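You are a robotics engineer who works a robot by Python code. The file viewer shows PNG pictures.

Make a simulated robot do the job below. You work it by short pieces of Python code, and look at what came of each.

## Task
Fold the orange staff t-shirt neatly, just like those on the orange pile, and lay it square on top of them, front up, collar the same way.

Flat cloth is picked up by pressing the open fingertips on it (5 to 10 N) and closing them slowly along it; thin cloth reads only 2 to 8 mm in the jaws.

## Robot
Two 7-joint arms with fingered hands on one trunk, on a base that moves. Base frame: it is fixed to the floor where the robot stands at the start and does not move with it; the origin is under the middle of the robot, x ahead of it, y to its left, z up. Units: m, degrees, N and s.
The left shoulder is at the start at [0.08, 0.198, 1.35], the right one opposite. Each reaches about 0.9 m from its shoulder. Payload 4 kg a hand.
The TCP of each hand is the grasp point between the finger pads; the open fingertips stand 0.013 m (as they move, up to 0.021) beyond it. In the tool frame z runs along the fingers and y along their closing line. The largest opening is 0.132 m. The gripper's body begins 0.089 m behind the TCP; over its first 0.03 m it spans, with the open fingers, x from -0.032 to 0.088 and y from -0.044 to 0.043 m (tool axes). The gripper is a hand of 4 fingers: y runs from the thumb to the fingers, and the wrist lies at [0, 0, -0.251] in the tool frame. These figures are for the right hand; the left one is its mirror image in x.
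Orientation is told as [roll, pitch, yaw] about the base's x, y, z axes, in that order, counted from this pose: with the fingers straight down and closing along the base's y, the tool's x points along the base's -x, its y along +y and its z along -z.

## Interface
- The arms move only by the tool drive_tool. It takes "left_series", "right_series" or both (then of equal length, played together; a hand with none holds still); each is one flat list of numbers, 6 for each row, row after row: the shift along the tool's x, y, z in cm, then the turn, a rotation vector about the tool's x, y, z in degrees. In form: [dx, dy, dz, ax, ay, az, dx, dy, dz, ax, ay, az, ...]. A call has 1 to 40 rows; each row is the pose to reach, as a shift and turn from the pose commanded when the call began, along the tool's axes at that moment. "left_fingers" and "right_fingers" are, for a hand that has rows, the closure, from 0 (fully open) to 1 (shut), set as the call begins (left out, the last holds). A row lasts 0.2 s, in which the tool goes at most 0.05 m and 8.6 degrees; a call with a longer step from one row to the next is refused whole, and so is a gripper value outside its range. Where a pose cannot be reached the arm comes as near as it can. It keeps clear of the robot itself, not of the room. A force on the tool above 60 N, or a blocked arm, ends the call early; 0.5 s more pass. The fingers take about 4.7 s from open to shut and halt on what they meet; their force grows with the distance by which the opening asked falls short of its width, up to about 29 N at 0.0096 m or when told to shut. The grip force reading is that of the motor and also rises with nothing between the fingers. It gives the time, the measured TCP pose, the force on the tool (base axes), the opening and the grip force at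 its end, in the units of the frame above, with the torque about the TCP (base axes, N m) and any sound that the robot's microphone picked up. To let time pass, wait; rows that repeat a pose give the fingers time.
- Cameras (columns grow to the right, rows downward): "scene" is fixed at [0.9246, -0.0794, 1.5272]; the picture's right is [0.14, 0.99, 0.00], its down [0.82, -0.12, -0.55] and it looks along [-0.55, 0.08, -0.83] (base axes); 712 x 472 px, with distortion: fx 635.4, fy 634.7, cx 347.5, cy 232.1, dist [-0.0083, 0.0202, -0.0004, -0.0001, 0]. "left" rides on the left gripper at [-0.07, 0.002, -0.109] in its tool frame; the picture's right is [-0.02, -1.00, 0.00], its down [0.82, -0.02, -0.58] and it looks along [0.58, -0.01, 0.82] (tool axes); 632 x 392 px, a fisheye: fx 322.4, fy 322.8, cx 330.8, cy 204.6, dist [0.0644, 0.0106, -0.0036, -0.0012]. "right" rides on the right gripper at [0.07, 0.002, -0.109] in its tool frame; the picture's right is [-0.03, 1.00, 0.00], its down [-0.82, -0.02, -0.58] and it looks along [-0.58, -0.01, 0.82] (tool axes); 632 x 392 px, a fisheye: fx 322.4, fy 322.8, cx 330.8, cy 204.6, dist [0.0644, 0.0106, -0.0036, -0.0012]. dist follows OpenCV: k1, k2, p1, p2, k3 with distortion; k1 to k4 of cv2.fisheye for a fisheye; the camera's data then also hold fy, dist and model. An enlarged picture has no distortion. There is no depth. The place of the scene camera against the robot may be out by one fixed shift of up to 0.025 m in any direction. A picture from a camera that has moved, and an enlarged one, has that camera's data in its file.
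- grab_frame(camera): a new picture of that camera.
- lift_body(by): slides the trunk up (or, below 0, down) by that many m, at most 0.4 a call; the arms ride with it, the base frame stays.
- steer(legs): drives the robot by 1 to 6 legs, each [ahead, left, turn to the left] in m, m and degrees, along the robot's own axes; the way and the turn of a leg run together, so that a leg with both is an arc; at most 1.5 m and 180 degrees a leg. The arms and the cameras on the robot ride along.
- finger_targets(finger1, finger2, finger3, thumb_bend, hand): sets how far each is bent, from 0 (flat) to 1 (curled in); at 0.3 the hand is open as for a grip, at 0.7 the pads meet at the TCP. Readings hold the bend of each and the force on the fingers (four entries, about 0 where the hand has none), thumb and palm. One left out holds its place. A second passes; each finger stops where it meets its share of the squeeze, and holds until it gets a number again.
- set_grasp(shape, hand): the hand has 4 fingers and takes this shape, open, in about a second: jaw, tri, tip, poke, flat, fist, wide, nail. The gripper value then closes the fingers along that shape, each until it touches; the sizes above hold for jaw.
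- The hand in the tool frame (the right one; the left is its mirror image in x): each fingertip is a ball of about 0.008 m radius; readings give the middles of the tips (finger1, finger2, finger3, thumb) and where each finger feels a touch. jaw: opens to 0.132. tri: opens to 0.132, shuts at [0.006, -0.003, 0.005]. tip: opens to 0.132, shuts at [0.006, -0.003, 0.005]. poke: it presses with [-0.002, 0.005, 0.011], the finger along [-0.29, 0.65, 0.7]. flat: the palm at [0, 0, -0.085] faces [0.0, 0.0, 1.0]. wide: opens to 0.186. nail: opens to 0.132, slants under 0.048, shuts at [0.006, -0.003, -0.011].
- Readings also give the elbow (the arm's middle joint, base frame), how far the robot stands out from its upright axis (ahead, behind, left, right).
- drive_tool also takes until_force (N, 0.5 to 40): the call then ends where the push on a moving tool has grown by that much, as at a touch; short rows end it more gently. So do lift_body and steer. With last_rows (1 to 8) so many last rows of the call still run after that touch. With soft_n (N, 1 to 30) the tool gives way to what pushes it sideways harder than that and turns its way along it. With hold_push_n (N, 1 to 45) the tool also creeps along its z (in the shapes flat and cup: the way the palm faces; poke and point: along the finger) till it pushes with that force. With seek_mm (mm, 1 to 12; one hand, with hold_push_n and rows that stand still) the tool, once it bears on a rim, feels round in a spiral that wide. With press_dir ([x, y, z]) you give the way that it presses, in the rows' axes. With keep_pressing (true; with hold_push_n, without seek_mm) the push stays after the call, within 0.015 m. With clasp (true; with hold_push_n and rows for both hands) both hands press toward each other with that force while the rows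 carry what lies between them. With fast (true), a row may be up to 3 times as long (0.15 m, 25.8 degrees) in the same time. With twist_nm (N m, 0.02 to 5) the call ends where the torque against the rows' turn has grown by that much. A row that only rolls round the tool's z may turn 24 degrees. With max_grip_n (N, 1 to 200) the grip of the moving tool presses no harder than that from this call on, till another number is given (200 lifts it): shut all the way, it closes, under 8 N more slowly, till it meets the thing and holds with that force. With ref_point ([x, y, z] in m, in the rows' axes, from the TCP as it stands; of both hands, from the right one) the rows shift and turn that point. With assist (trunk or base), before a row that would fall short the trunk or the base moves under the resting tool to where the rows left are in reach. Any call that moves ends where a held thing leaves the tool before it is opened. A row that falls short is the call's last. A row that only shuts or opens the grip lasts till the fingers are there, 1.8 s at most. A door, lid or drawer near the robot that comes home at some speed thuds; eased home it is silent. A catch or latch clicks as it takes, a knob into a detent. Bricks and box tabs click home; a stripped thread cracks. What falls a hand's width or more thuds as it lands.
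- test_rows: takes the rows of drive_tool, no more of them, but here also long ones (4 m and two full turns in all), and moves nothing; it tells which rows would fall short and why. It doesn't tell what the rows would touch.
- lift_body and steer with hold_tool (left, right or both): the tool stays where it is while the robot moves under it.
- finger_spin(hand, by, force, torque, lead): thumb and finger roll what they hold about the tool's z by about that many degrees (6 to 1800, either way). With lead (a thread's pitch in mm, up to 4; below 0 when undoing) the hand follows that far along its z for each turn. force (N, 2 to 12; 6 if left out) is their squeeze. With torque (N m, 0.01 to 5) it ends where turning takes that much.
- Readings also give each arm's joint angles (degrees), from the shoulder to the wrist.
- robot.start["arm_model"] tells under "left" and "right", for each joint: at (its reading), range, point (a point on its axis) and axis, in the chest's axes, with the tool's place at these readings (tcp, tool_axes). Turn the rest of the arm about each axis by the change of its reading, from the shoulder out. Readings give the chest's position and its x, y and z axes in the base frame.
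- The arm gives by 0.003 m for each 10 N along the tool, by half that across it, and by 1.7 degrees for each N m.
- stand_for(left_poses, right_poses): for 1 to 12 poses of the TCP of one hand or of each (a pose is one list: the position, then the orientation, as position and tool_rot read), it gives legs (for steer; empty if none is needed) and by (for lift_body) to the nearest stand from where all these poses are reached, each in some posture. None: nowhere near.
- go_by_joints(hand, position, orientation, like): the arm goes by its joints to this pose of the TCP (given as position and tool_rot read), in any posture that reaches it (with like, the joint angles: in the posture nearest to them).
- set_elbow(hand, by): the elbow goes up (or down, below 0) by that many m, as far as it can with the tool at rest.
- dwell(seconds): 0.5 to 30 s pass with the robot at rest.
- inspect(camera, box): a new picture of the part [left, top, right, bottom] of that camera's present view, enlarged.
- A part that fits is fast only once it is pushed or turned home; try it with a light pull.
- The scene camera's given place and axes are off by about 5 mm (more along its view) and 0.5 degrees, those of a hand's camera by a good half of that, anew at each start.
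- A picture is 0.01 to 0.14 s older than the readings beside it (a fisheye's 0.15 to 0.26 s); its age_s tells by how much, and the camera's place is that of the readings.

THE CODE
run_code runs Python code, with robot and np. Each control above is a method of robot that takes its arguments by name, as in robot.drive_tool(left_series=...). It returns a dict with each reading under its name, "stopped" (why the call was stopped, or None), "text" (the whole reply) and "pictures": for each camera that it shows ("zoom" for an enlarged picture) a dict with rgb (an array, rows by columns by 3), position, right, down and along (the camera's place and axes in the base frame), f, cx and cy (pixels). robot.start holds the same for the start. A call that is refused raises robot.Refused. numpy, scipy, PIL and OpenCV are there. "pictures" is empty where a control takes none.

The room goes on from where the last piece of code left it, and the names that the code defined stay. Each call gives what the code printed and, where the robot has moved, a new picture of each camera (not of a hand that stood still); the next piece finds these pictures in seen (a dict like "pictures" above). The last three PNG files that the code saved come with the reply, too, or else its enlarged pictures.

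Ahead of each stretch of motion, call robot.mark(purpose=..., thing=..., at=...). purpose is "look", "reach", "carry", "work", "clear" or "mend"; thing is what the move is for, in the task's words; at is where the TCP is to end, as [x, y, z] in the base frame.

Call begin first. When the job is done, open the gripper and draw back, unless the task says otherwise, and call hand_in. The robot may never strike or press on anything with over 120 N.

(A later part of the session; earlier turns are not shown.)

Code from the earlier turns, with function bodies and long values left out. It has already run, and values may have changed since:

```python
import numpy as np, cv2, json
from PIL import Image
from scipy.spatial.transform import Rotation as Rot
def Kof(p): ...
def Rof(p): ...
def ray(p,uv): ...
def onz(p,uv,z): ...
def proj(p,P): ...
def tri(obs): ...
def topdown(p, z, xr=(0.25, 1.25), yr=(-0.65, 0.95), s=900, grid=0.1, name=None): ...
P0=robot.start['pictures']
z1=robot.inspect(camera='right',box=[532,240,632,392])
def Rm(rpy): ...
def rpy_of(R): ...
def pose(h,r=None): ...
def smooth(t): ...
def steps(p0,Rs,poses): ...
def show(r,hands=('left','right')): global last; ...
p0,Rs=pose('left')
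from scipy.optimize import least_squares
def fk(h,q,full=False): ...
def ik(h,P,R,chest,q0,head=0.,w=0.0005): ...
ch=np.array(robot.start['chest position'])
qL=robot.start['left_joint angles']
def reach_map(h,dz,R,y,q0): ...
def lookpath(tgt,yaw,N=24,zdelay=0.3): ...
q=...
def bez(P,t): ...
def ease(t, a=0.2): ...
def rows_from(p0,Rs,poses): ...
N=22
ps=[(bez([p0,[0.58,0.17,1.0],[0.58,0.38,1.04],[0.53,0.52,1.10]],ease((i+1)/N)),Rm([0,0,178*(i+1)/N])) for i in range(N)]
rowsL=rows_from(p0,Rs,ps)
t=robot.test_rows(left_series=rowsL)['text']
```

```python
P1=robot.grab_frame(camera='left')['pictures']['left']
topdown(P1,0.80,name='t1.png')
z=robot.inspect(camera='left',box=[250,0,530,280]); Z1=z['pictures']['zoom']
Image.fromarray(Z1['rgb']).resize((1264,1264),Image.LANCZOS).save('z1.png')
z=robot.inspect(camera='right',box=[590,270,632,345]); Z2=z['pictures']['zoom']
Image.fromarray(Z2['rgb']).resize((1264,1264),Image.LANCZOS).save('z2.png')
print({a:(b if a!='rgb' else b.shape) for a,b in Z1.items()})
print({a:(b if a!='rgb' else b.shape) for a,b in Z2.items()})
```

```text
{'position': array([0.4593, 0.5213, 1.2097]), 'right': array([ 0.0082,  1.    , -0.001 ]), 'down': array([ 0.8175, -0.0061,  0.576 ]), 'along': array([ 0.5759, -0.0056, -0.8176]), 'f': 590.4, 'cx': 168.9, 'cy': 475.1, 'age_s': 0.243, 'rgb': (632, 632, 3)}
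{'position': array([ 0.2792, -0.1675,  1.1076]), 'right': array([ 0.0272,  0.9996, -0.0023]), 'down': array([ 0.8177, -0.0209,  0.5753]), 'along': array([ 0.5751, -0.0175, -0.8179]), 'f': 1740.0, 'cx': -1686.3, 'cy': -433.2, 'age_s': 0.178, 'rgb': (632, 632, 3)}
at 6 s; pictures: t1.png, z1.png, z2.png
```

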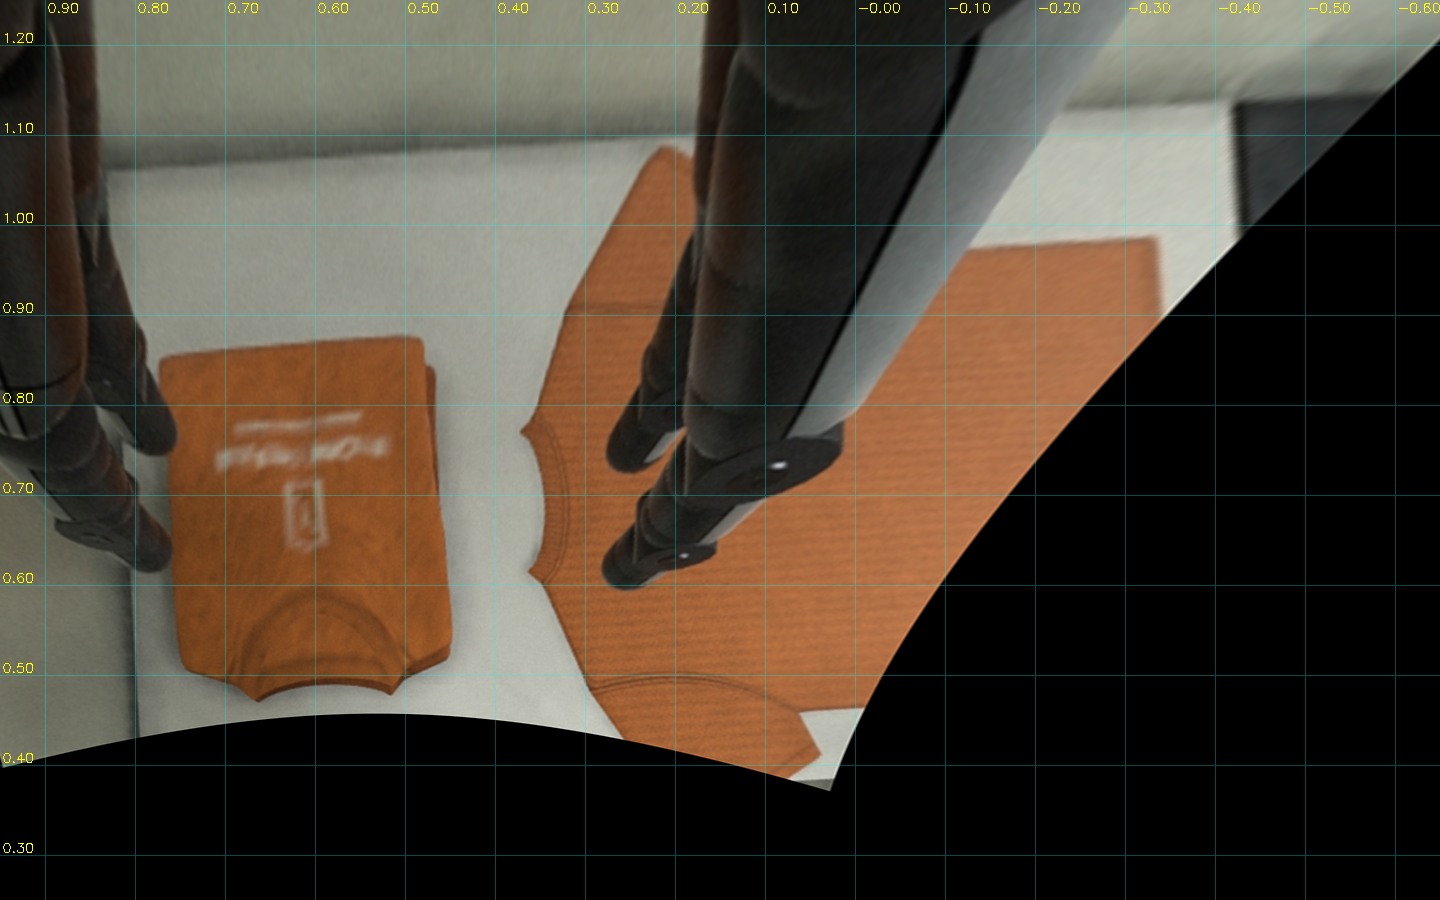

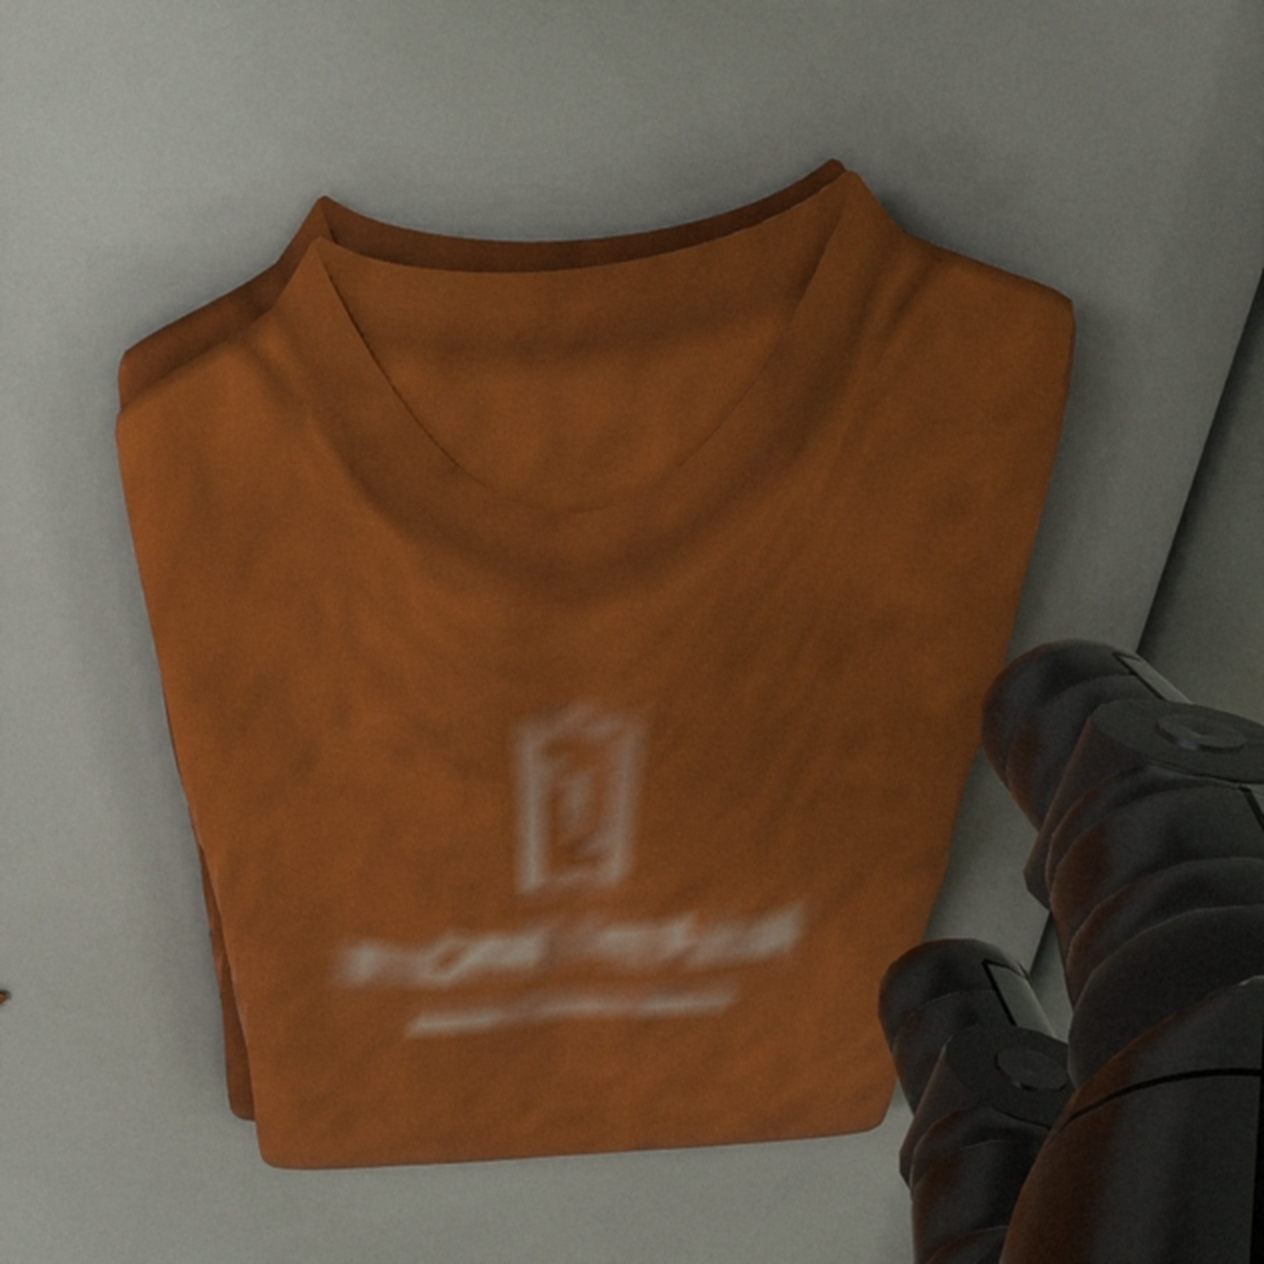

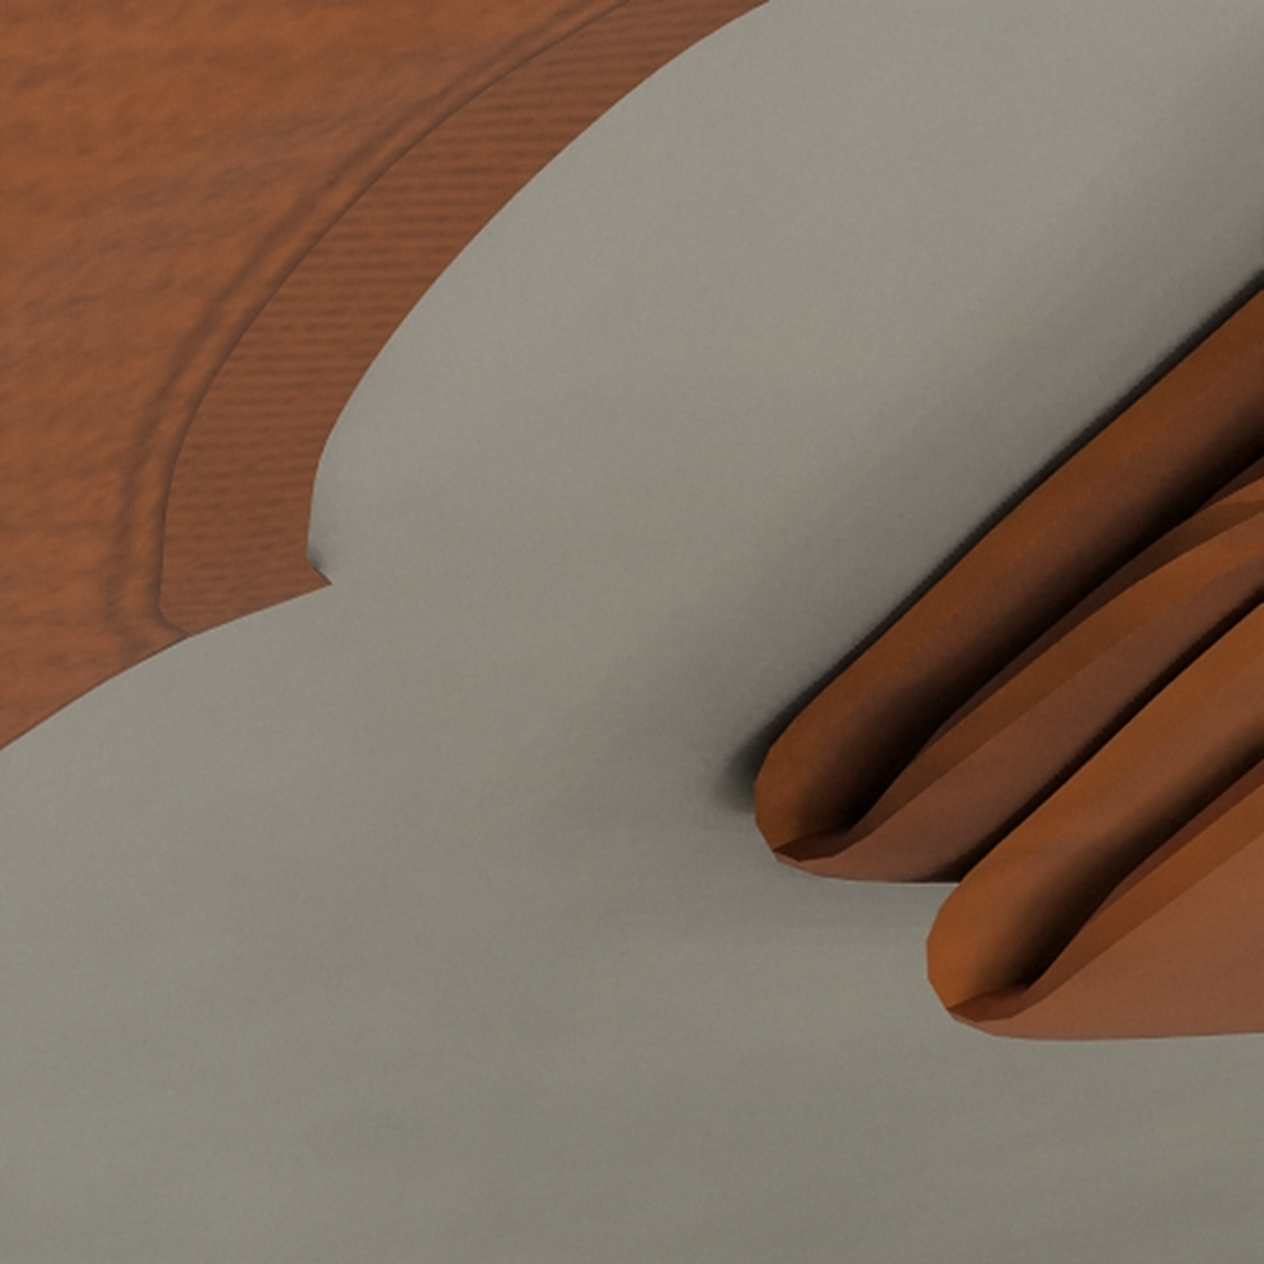

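```python
S,Rr,Ll=P0['scene'],P0['right'],P0['left']
def T(n,obs):
    X,res=tri(obs); print(n,np.round(X,4),np.round(res,4)); return X
T('col L',[(S,(377,178)),(Ll,(346,172))]); T('col R',[(S,(264,186)),(Ll,(432,172))])
T('sleeve tip',[(Rr,(602,92)),(Ll,(350,53))])
Z0=z1['pictures']['zoom']
T('far collar tip',[(Z2,(331/2,583/2)),(P1,(242,216))])
T('near collar tip',[(Z0,(484,75)),(P1,(218,127))])
T('far hem',[(Rr,(274,384)),(P1,(1,304))])
T('pile top far-right',[(Z2,(985/2,1035/2)),(Z1,(265/2,1162/2))])
T('pile low far-right',[(Z2,(790/2,868/2)),(Z1,(236/2,1114/2))])
print('legs',onz(Rr,[(260,65),(575,62)],0))
for zt in (0.83,0.84,0.85):
    print(zt,np.round(onz(Z1,np.array([(118,420),(1074,300),(885,1125),(262,1162),(318,237),(850,170)])/2,zt)[:,:2],3).tolist())
for xs in (0.98,1.04):
    print(robot.stand_for(left_poses=[[xs,0.2,0.81,0,0,0]],right_poses=[[0.97,-0.29,0.81,0,0,0]])['text'])
```

```text
col L [-0.0772  0.1356  0.2478] [0.0019 0.0019]
col R [-0.0843 -0.1472  0.2391] [0.0108 0.0108]
sleeve tip [0.3546 0.1732 0.7661] [0. 0.]
far collar tip [0.7696 0.3737 0.8036] [0.0024 0.0024]
near collar tip [0.6163 0.3635 0.8044] [0.0027 0.0027]
far hem [ 0.965  -0.3132  0.8567] [0.0429 0.0429]
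pile top far-right [0.8403 0.4847 0.8361] [0.0024 0.0024]
pile low far-right [0.8316 0.4707 0.8144] [0.0025 0.0025]
legs [[ 0.47596848 -0.41515091  0.        ]
 [ 0.42135258  0.75596827  0.        ]]
0.83 [[0.532, 0.455], [0.503, 0.729], [0.822, 0.758], [0.843, 0.484], [0.486, 0.515], [0.472, 0.658]]
0.84 [[0.531, 0.456], [0.502, 0.724], [0.813, 0.752], [0.833, 0.485], [0.485, 0.515], [0.471, 0.655]]
0.85 [[0.529, 0.458], [0.501, 0.718], [0.803, 0.746], [0.823, 0.486], [0.485, 0.516], [0.471, 0.651]]
legs: [[0.375, 0.0, 0.0]]
by: -0.3
legs: [[0.375, 0.0, 0.0]]
by: -0.3
at 6 s; pictures: scene
```

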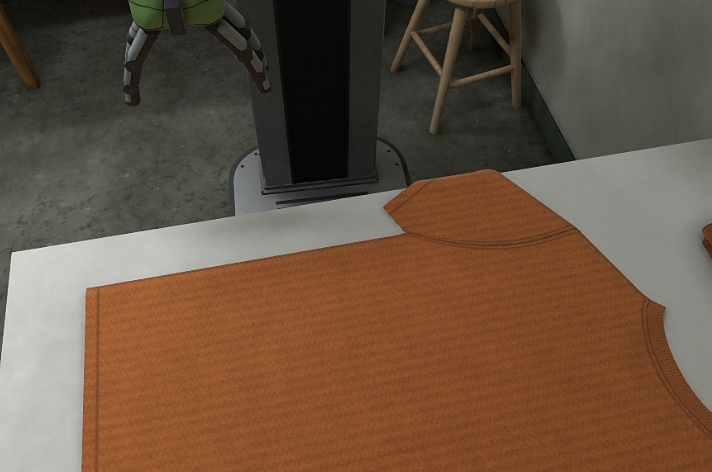

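```python
za=robot.inspect(camera='right',box=[520,70,632,182])['pictures']['zoom']
Image.fromarray(za['rgb']).resize((1100,1100),Image.LANCZOS).save('z1.png')
zb=robot.inspect(camera='scene',box=[375,150,535,256])['pictures']['zoom']
Image.fromarray(zb['rgb']).resize((1424,944),Image.LANCZOS).save('z2.png')
zc=robot.inspect(camera='right',box=[170,170,250,250])['pictures']['zoom']
Image.fromarray(zc['rgb']).resize((1100,1100),Image.LANCZOS).save('z3.png')
```

```text
at 6 s; pictures: z1.png, z2.png, z3.png
```

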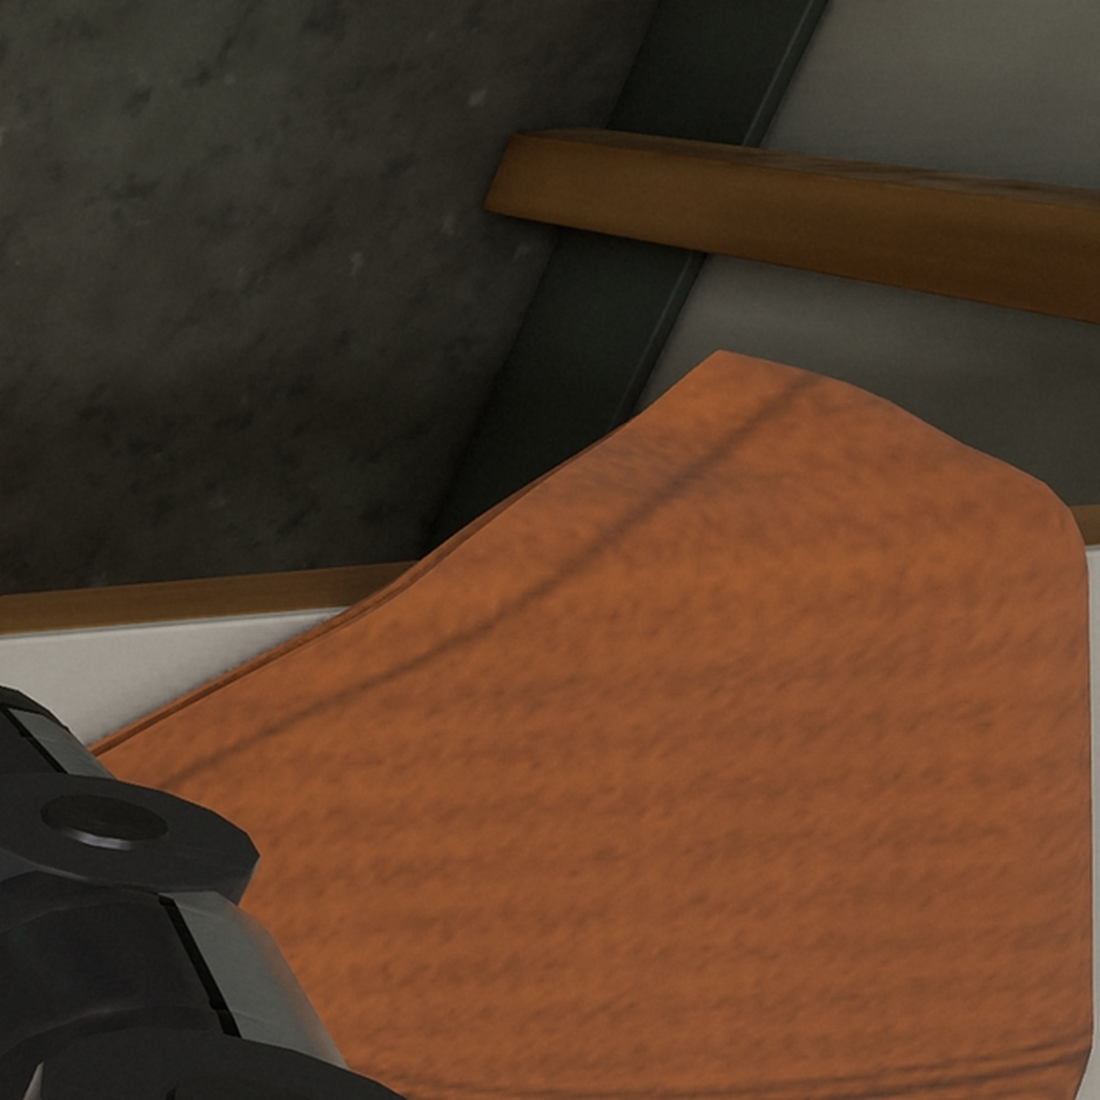

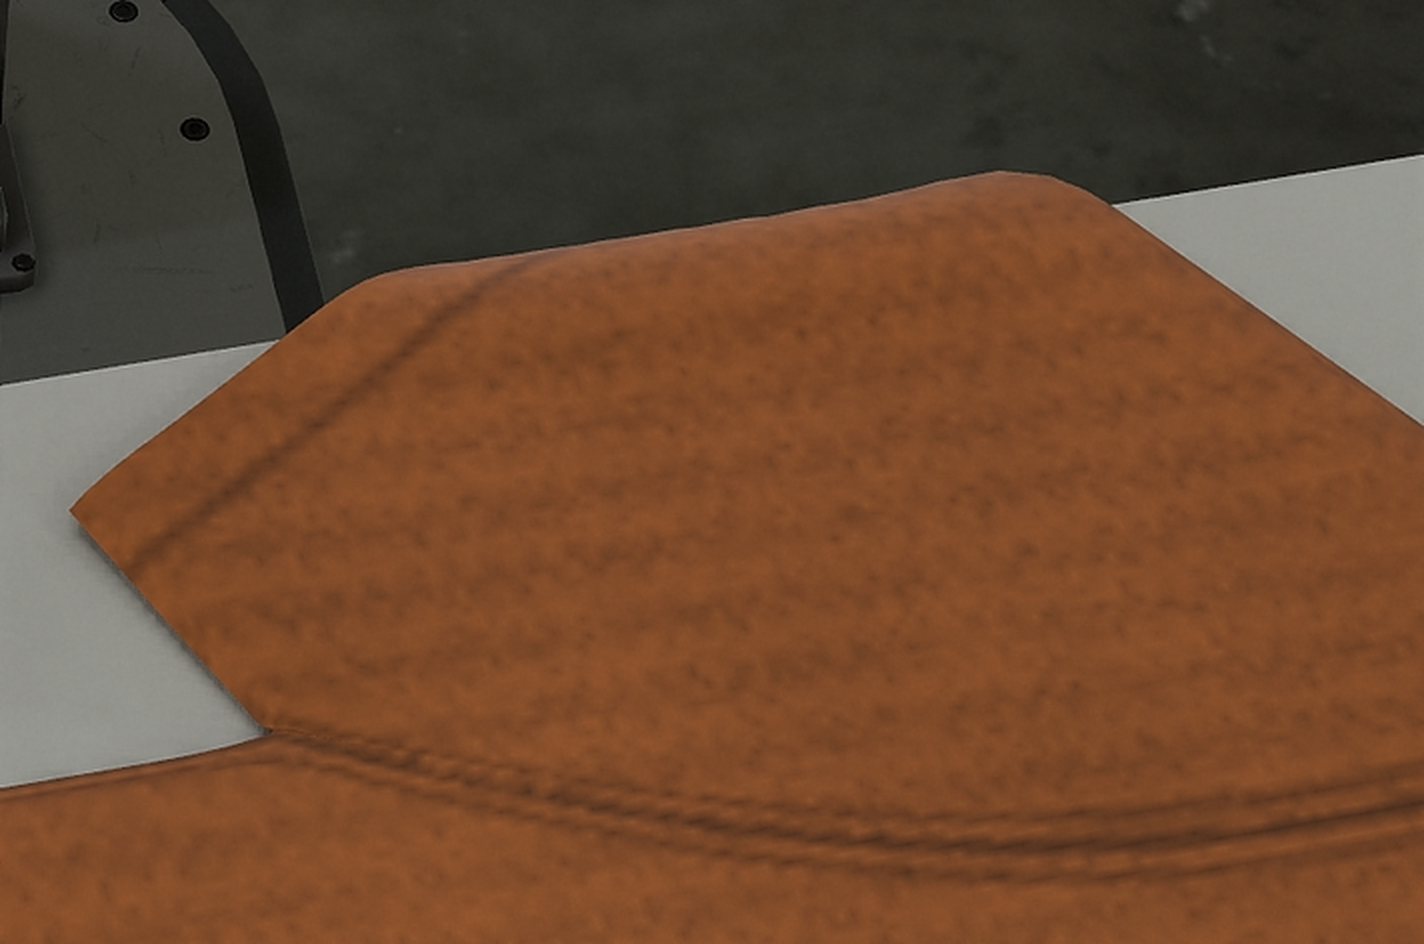

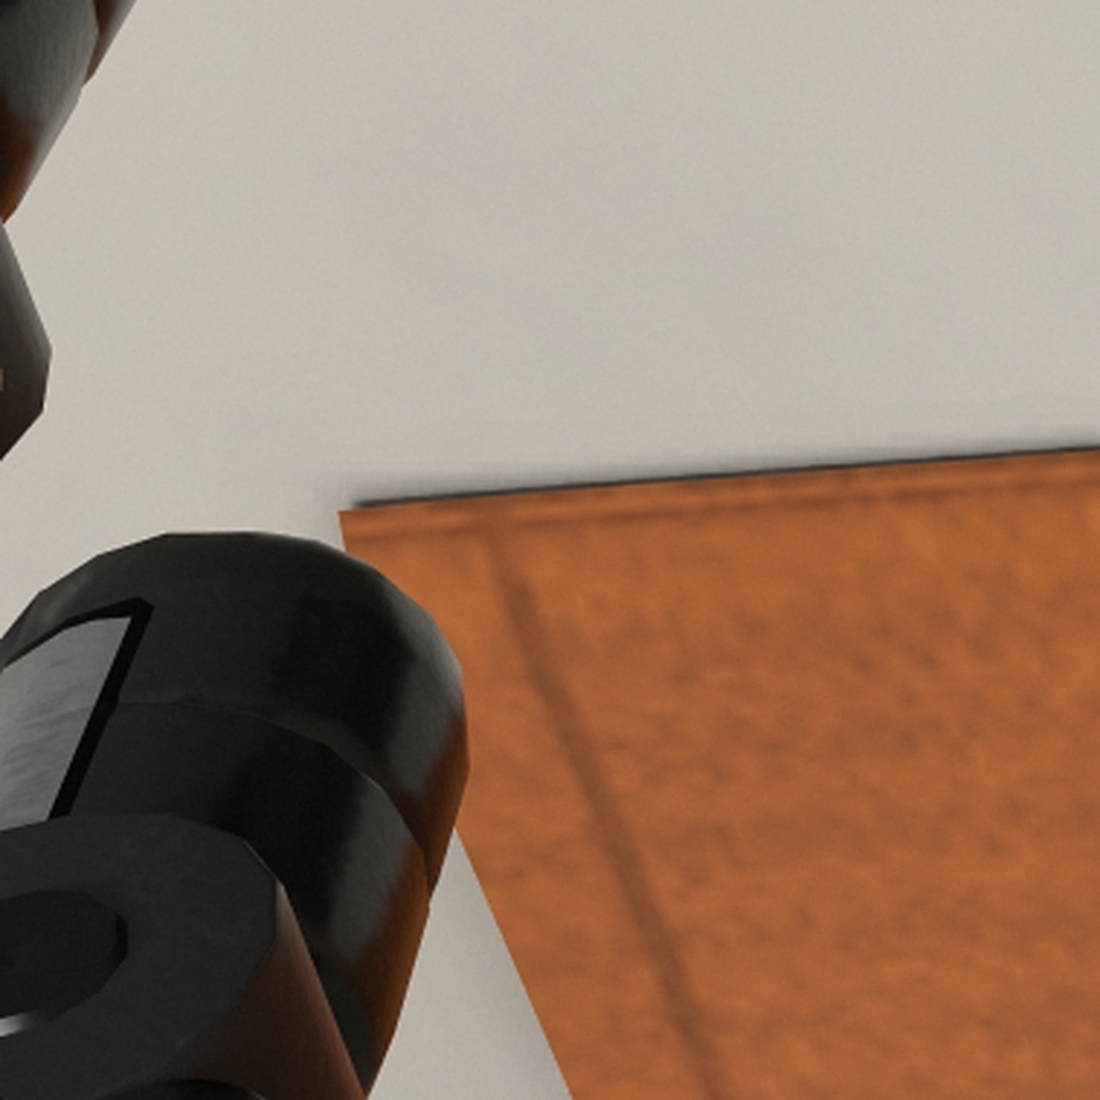

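```python
def zpix(Z,uv,scale): return np.array(uv)/scale
obs={
 'hem':[('S',S,(86.3,288)),('H',zc,zpix(zc,(340,511),1100/632))],
 'tablecorner':[('S',S,(11.5,252.3)),('H',Rr,(107.5,159.5))],
 'cuffcorner':[('S',zb,(70/2,511/2)),('H',Ll,(494,1)),('H',P1,(10.5,25))],
 'armpit':[('S',zb,(270/2,733/2)),('H',P1,(27,50))],
 'collarN':[('S',S,(665.5,307)),('H',Z0,(484,75)),('H',P1,(218,127))],
 'shoulderN':[('S',S,(579,230.5)),('H',P1,(156,37))],
}
def resid(x):
    sh=x[:3]; zt=x[3]; out=[]
    for i,(k,o) in enumerate(obs.items()):
        X=np.r_[x[4+2*i:6+2*i],zt-(0.003 if k=='tablecorner' else 0)]
        for t,p,uv in o:
            pos=np.array(p['position'])+(sh if t=='S' else 0)
            d=ray(p,uv)[0]; v=X-pos
            out+=list(np.cross(v/np.linalg.norm(v),d))
    return np.r_[out,sh*0.02]
x0=np.r_[0,0,0,0.8,np.concatenate([onz(o[0][1],o[0][2],0.8)[0,:2] for o in obs.values()])]
s=least_squares(resid,x0); print(np.round(s.x[:4],4),np.round(s.x[4:].reshape(-1,2),3),np.abs(s.fun).max())
SH=s.x[:3]; ZT=s.x[3]
def fixS(p): return {**p,'position':np.array(p['position'])+SH}
a=topdown(fixS(S),ZT,yr=(-0.55,0.9),xr=(0.3,1.15),s=1000,grid=0.05)
b=topdown(P1,ZT,yr=(-0.55,0.9),xr=(0.3,1.15),s=1000,grid=0.05)
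c=topdown(Rr,ZT,yr=(-0.55,0.9),xr=(0.3,1.15),s=1000,grid=0.05)
Image.fromarray(a).save('t1.png');Image.fromarray(b).save('t2.png');Image.fromarray(c).save('t3.png')
```

```text
[-0.0128  0.0089 -0.0235  0.8055] [[ 0.491 -0.341]
 [ 0.421 -0.442]
 [ 0.42   0.047]
 [ 0.46   0.069]
 [ 0.615  0.364]
 [ 0.485  0.3  ]] 0.005739185570252998
at 6 s; pictures: t1.png, t2.png, t3.png
```

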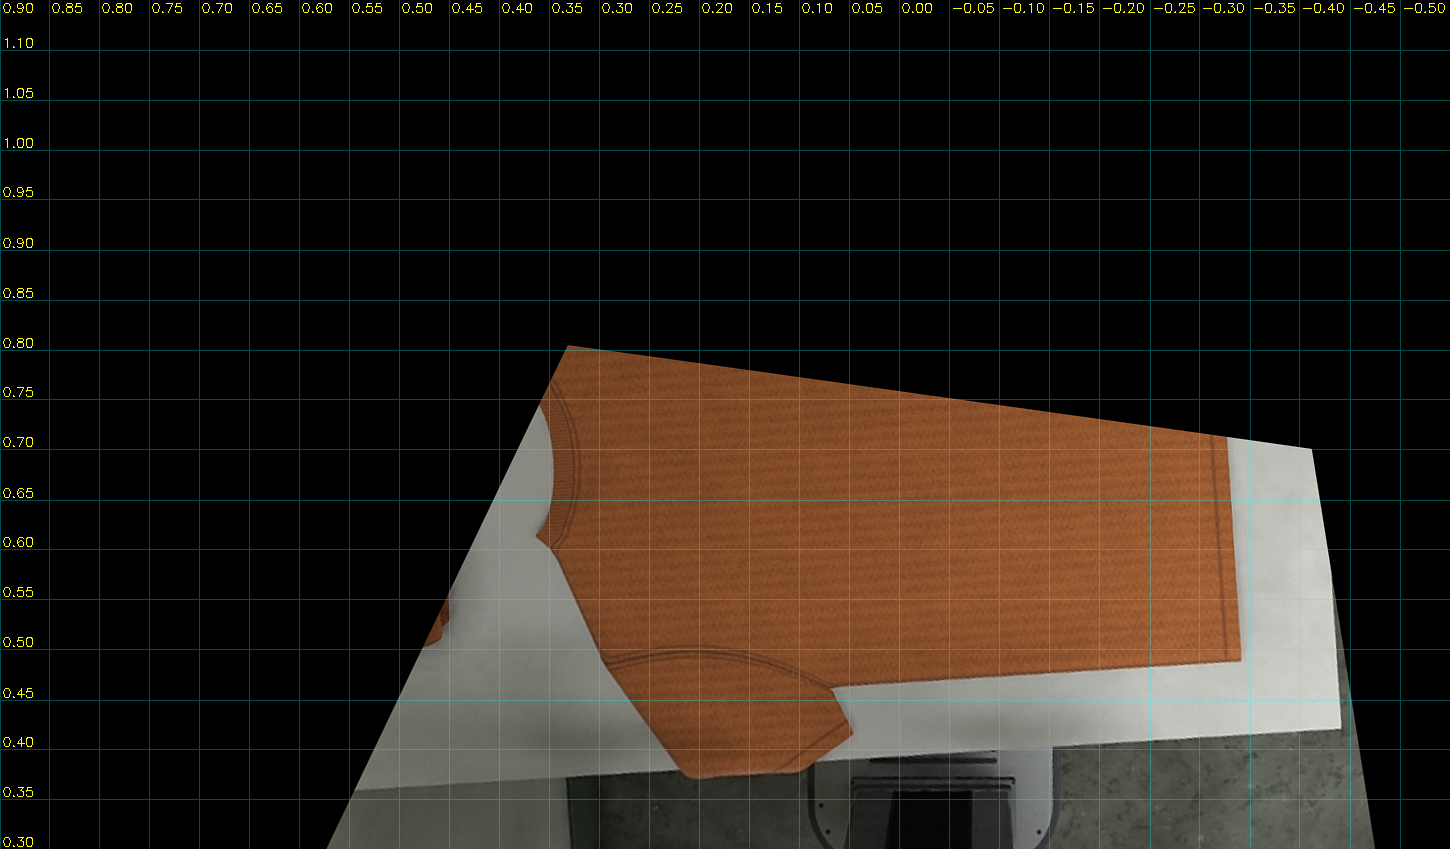

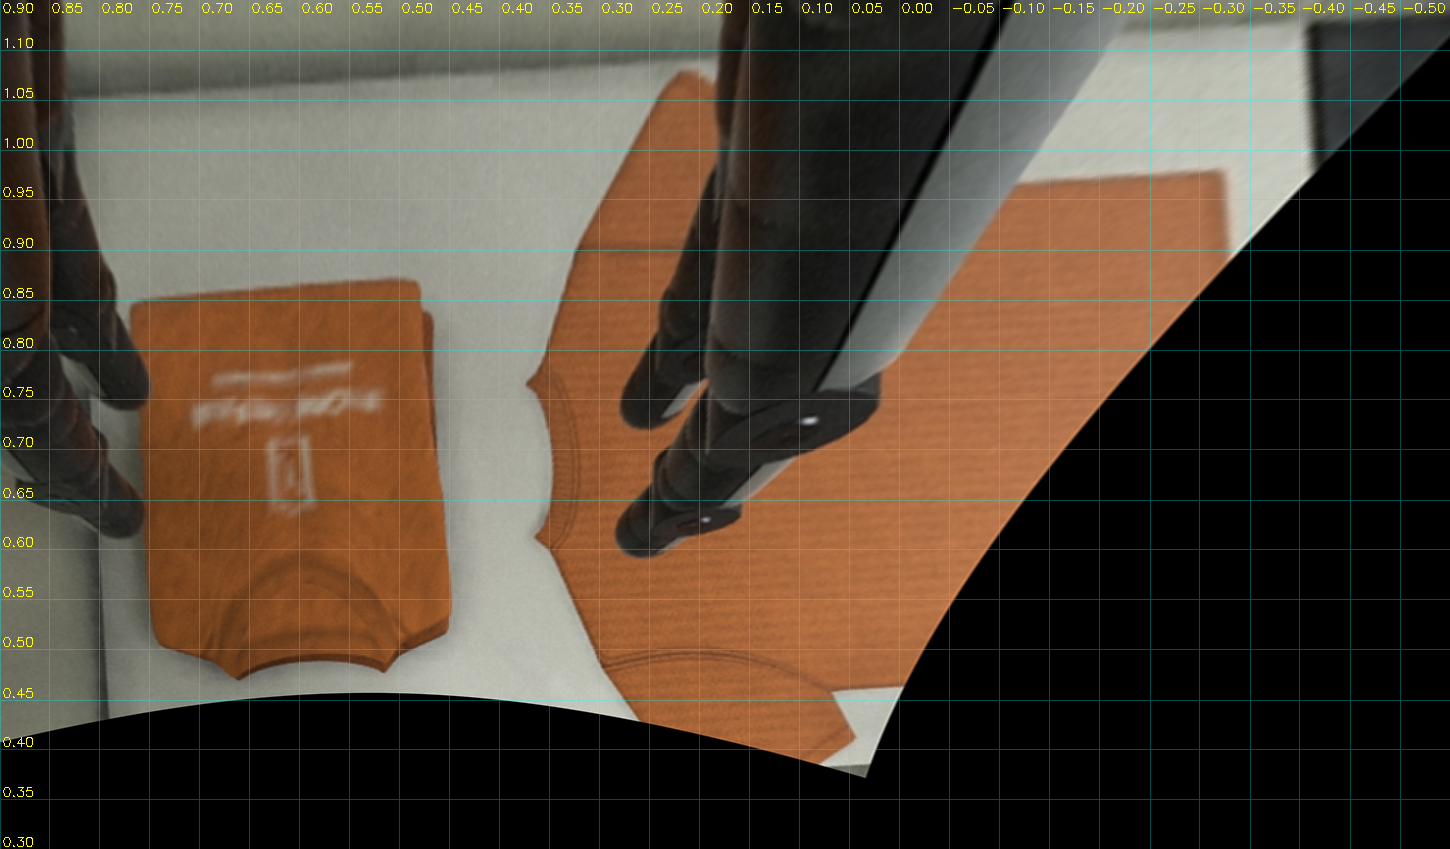

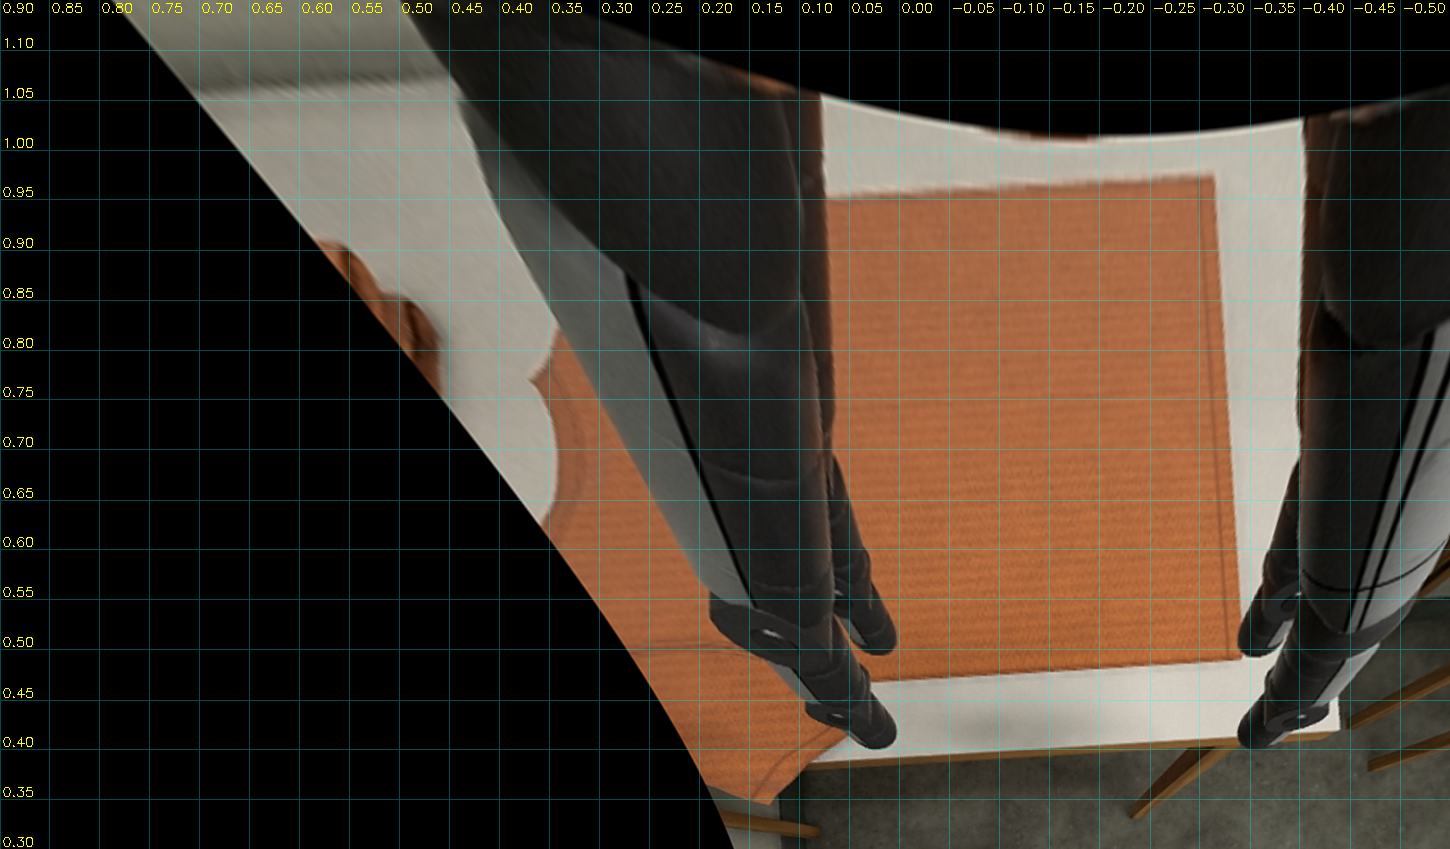

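```python
O=np.array([0.733,-0.328,0]); TH=3.45
U=np.array([-np.sin(np.radians(TH)),np.cos(np.radians(TH)),0]); V=np.array([U[1],-U[0],0]); Zv=np.array([0,0,1.])
def W(u,v,z): return O+U*u+V*v+Zv*z
def UV(p): d=np.array(p)-O; return np.array([d@U,d@V,p[2]])
def Rt(yaw,tilt=0,axis=None):
    # tilt>0 about U: fingers point to -V
    axis=U if axis is None else axis
    return Rot.from_rotvec(axis*np.radians(tilt)).as_matrix()@Rm([0,0,yaw])
def test(L=None,R=None,shift=(0,0,0)):
    kw={}
    for h,ps in (('left',L),('right',R)):
        if ps is not None:
            p,Rs=pose(h); kw[h+'_series']=rows_from(p,Rs,[(np.array(a)-np.array(shift),b) for a,b in ps])
    t=robot.test_rows(**kw)['text']; t='\n'.join(l for l in t.split('\n') if 'fingertips' not in l); return t
Y=90+TH
for bx in (0.12,0.16,0.20):
    L=[(W(0.53,-0.15,0.98),Rt(130)),(W(0.53,-0.284,0.88),Rt(Y)),(W(0.53,-0.284,0.82),Rt(Y)),(W(0.53,-0.21,0.91),Rt(Y,5)),(W(0.53,-0.137,0.94),Rt(Y,15)),(W(0.53,-0.014,0.84),Rt(Y,30)),(W(0.53,0.03,0.92),Rt(Y,20))]
    R=[(W(0.08,-0.2,0.95),Rt(50)),(W(0.035,-0.215,0.88),Rt(Y)),(W(0.035,-0.215,0.82),Rt(Y)),(W(0.035,-0.17,0.87),Rt(Y,5)),(W(0.035,-0.137,0.88),Rt(Y,15)),(W(0.035,-0.08,0.84),Rt(Y,30)),(W(0.035,-0.03,0.92),Rt(Y,20))]
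    print(bx,test(L,R,(bx,0,0)))
```

```text
0.12 left hand would fall short: row 6, 7 (row 6: the arm is stretched; short by 0.024 m and 2.0 degrees; another posture of the arm reaches the last pose; with assist the robot looks for a place from which the rows are in reach)
right hand would fall short: row 1, 6 (row 1: the arm would meet the robot's body; short by 0.035 m and 15.0 degrees; another posture of the arm reaches the last pose; with assist the robot looks for a place from which the rows are in reach)
0.16 right hand would fall short: row 1, 2, 3, 4, 5, 6, 7 (row 1: the arm would meet the robot's body; short by 0.039 m and 19.0 degrees; another posture of the arm reaches the last pose; with assist the robot looks for a place from which the rows are in reach)
0.2 left hand would fall short: row 1, 2, 3, 4, 5 (row 1: the arm would meet the robot's body; short by 0.115 m and 14.0 degrees; another posture of the arm reaches the last pose; with assist the robot looks for a place from which the rows are in reach)
right hand would fall short: row 1, 2, 3, 4, 5, 6, 7 (row 1: the arm would meet the robot's body; short by 0.043 m and 21.0 degrees; another posture of the arm reaches the last pose; with assist the robot looks for a place from which the rows are in reach)
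at 6 s; pictures: scene
```

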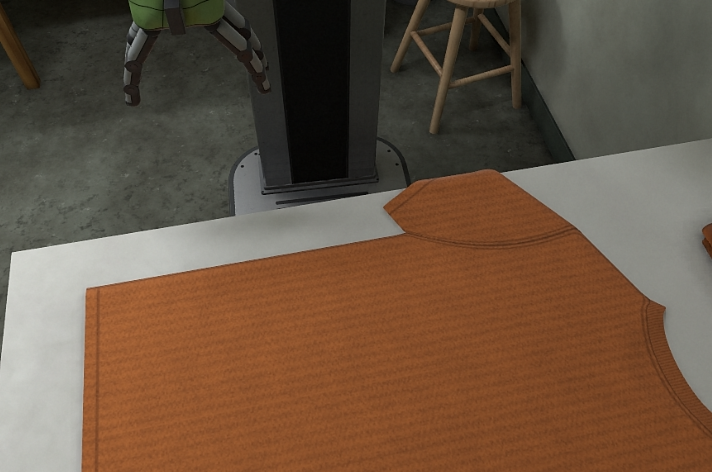

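```python
import re
def short(t):
    if 'every row' in t: return 'OK'
    return ' | '.join(re.sub(r'; another.*|; with assist.*','',l).replace('hand would fall short: ','') for l in t.split('\n') if 'short' in l)
for dz in (0,-0.06):
  for bx,by in ((0.13,-0.03),(0.15,-0.03),(0.17,-0.03),(0.15,-0.05)):
    sh=np.array([bx,by,dz])
    L=[(W(0.53,-0.15,0.95),Rt(130)),(W(0.53,-0.284,0.87),Rt(Y)),(W(0.53,-0.284,0.82),Rt(Y)),(W(0.53,-0.21,0.91),Rt(Y,5)),(W(0.53,-0.137,0.94),Rt(Y,12)),(W(0.53,-0.014,0.84),Rt(Y,25)),(W(0.53,0.02,0.90),Rt(Y,20))]
    R=[(np.array([0.40,-0.2,0.9])+sh,Rt(40)),(W(0.035,-0.215,0.87),Rt(Y)),(W(0.035,-0.215,0.82),Rt(Y)),(W(0.035,-0.17,0.87),Rt(Y,5)),(W(0.035,-0.137,0.88),Rt(Y,12)),(W(0.035,-0.08,0.84),Rt(Y,25)),(W(0.035,-0.04,0.90),Rt(Y,20))]
    print(sh,short(test(L,R,sh)))
```

```text
[ 0.13 -0.03  0.  ] right row 2 (row 2: the arm would meet the robot's body; short by 0.044 m and 28.0 degrees
[ 0.15 -0.03  0.  ] right row 2 (row 2: the arm would meet the robot's body; short by 0.05 m and 30.0 degrees
[ 0.17 -0.03  0.  ] left row 1 (row 1: the arm would meet the robot's body; short by 0.041 m and 5.0 degrees
[ 0.15 -0.05  0.  ] left row 2, 3 (row 2: the arm would meet the robot's body; short by 0.142 m and 33.0 degrees | right row 2 (row 2: the arm would meet the robot's body; short by 0.03 m and 22.0 degrees
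[ 0.13 -0.03 -0.06] left row 5 (row 5: joint 3, 6 at its end (1 is at the shoulder); short by 0.047 m and 5.0 degrees | right row 2 (row 2: the arm would meet the robot's body; short by 0.045 m and 29.0 degrees
[ 0.15 -0.03 -0.06] left row 1, 2, 3, 4, 5 (row 1: joint 3, 6 at its end (1 is at the shoulder); short by 0.121 m and 17.0 degrees | right row 2 (row 2: the arm would meet the robot's body; short by 0.051 m and 31.0 degrees
[ 0.17 -0.03 -0.06] left row 1, 2, 3, 4, 5, 6 (row 1: joint 3, 6 at its end (1 is at the shoulder); short by 0.161 m and 23.0 degrees
[ 0.15 -0.05 -0.06] left row 1, 2, 3, 4, 5 (row 1: the arm would meet the robot's body; short by 0.029 m and 4.0 degrees
at 6 s; pictures: scene
```

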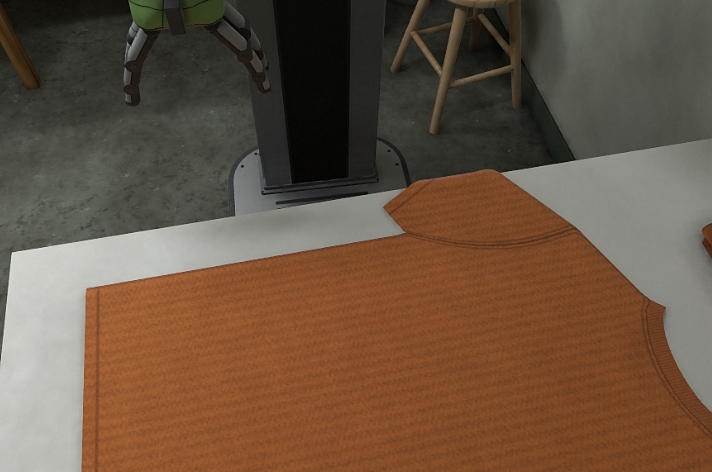

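```python
robot.mark(purpose='reach',thing='near side of the orange t-shirt',at=[0.517,-0.30,0.86])
r=robot.steer(legs=[[0.135,-0.035,0]]); show(r)
def slerp(Ra,Rb,t): return Ra@Rot.from_rotvec(Rot.from_matrix(Ra.T@Rb).as_rotvec()*t).as_matrix()
def curve(h,ctrl,Rend,N,start=None,rot_t=(0,1)):
    p,Rs=start or pose(h)
    return [(bez([p]+list(ctrl),ease((i+1)/N)),slerp(Rs,Rend,ease(np.clip(((i+1)/N-rot_t[0])/(rot_t[1]-rot_t[0]),0,1),0.12))) for i in range(N)]
N=18
pl=pose('left')[0]; pr=pose('right')[0]
gL=W(0.53,-0.284,0.865); gR=W(0.04,-0.2145,0.855)
L=curve('left',[np.array([0.66,0.28,1.0]),gL+[0.08,0,0.05],gL],Rt(Y),N)
R=curve('right',[pr+[0.08,0,-0.06],gR+[0.06,0.03,0.0],gR],Rt(Y),N)
print(steps(*pose('left'),L),steps(*pose('right'),R)); print(test(L,R))
```

```text
t 7.7 stopped None
left [0.6652, 0.4853, 1.1004] [0.0, -0.1, 178.1] F [-0.2, -0.4, 1.6] gap 0.1318 grip 0.0 ff [0.0, 0.0, 0.0, 0.0, 0.0, 0.0] q [35.7, 34.5, 52.1, 31.9, 104.7, 165.1, -23.1]
right [0.4857, -0.2044, 0.9984] [0.0, 0.2, 0.0] F [1.0, 0.6, 0.7] gap 0.1318 grip 0.0 ff [0.0, 0.1, 0.0, 0.1, 0.0, 0.0] q [-5.8, -57.4, 90.9, 83.9, 108.1, 161.4, 24.0]
base [0.1325, -0.0358, 0.2] chest [0.1395, -0.0342, 1.3532]
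(np.float64(0.04118252404195769), np.float64(5.344068681203826)) (np.float64(0.01815058430028431), np.float64(5.899631586340507))
left hand would fall short: row 12 (row 12: the arm would meet the robot's body; short by 0.018 m and 3.0 degrees; another posture of the arm reaches the last pose; with assist the robot looks for a place from which the rows are in reach)
at 8 s; pictures: scene, right, left
```

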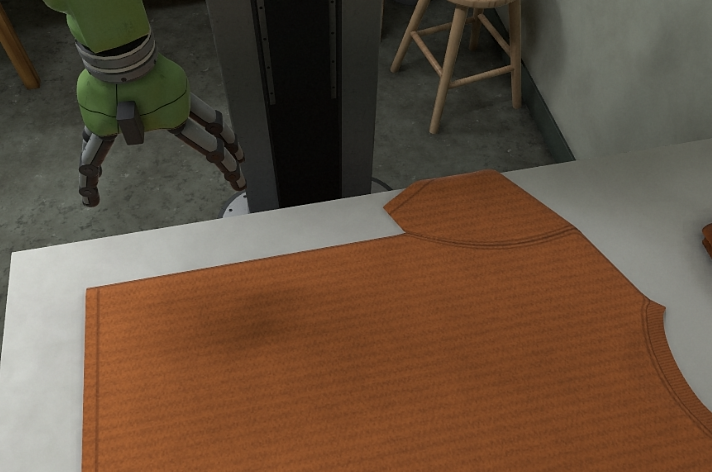

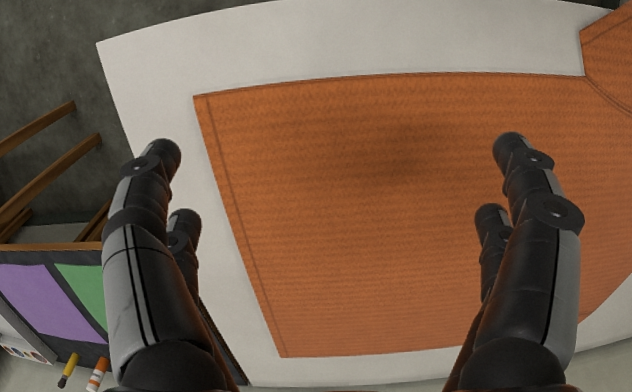

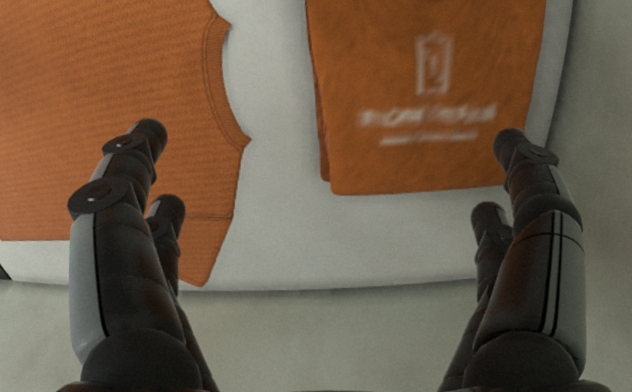

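```python
P2=seen['left']; R2=seen['right']
Z3=robot.inspect(camera='left',box=[300,0,560,260])['pictures']['zoom']
Image.fromarray(Z3['rgb']).resize((1264,1264),Image.LANCZOS).save('z1.png')
topdown(P2,ZT,yr=(-0.55,0.9),xr=(0.3,1.15),s=1000,grid=0.05,name='t2.png')
topdown(R2,ZT,yr=(-0.55,0.9),xr=(0.3,1.15),s=1000,grid=0.05,name='t3.png')
L=curve('left',[np.array([0.68,0.24,0.98]),gL+[0.12,-0.03,0.02],gL],Rt(Y),N)
print(steps(*pose('left'),L)); print(test(L,R))
```

```text
(np.float64(0.0470374298474722), np.float64(5.344068681203826))
every row is in reach
at 8 s; pictures: scene, z1.png, t2.png, t3.png
```

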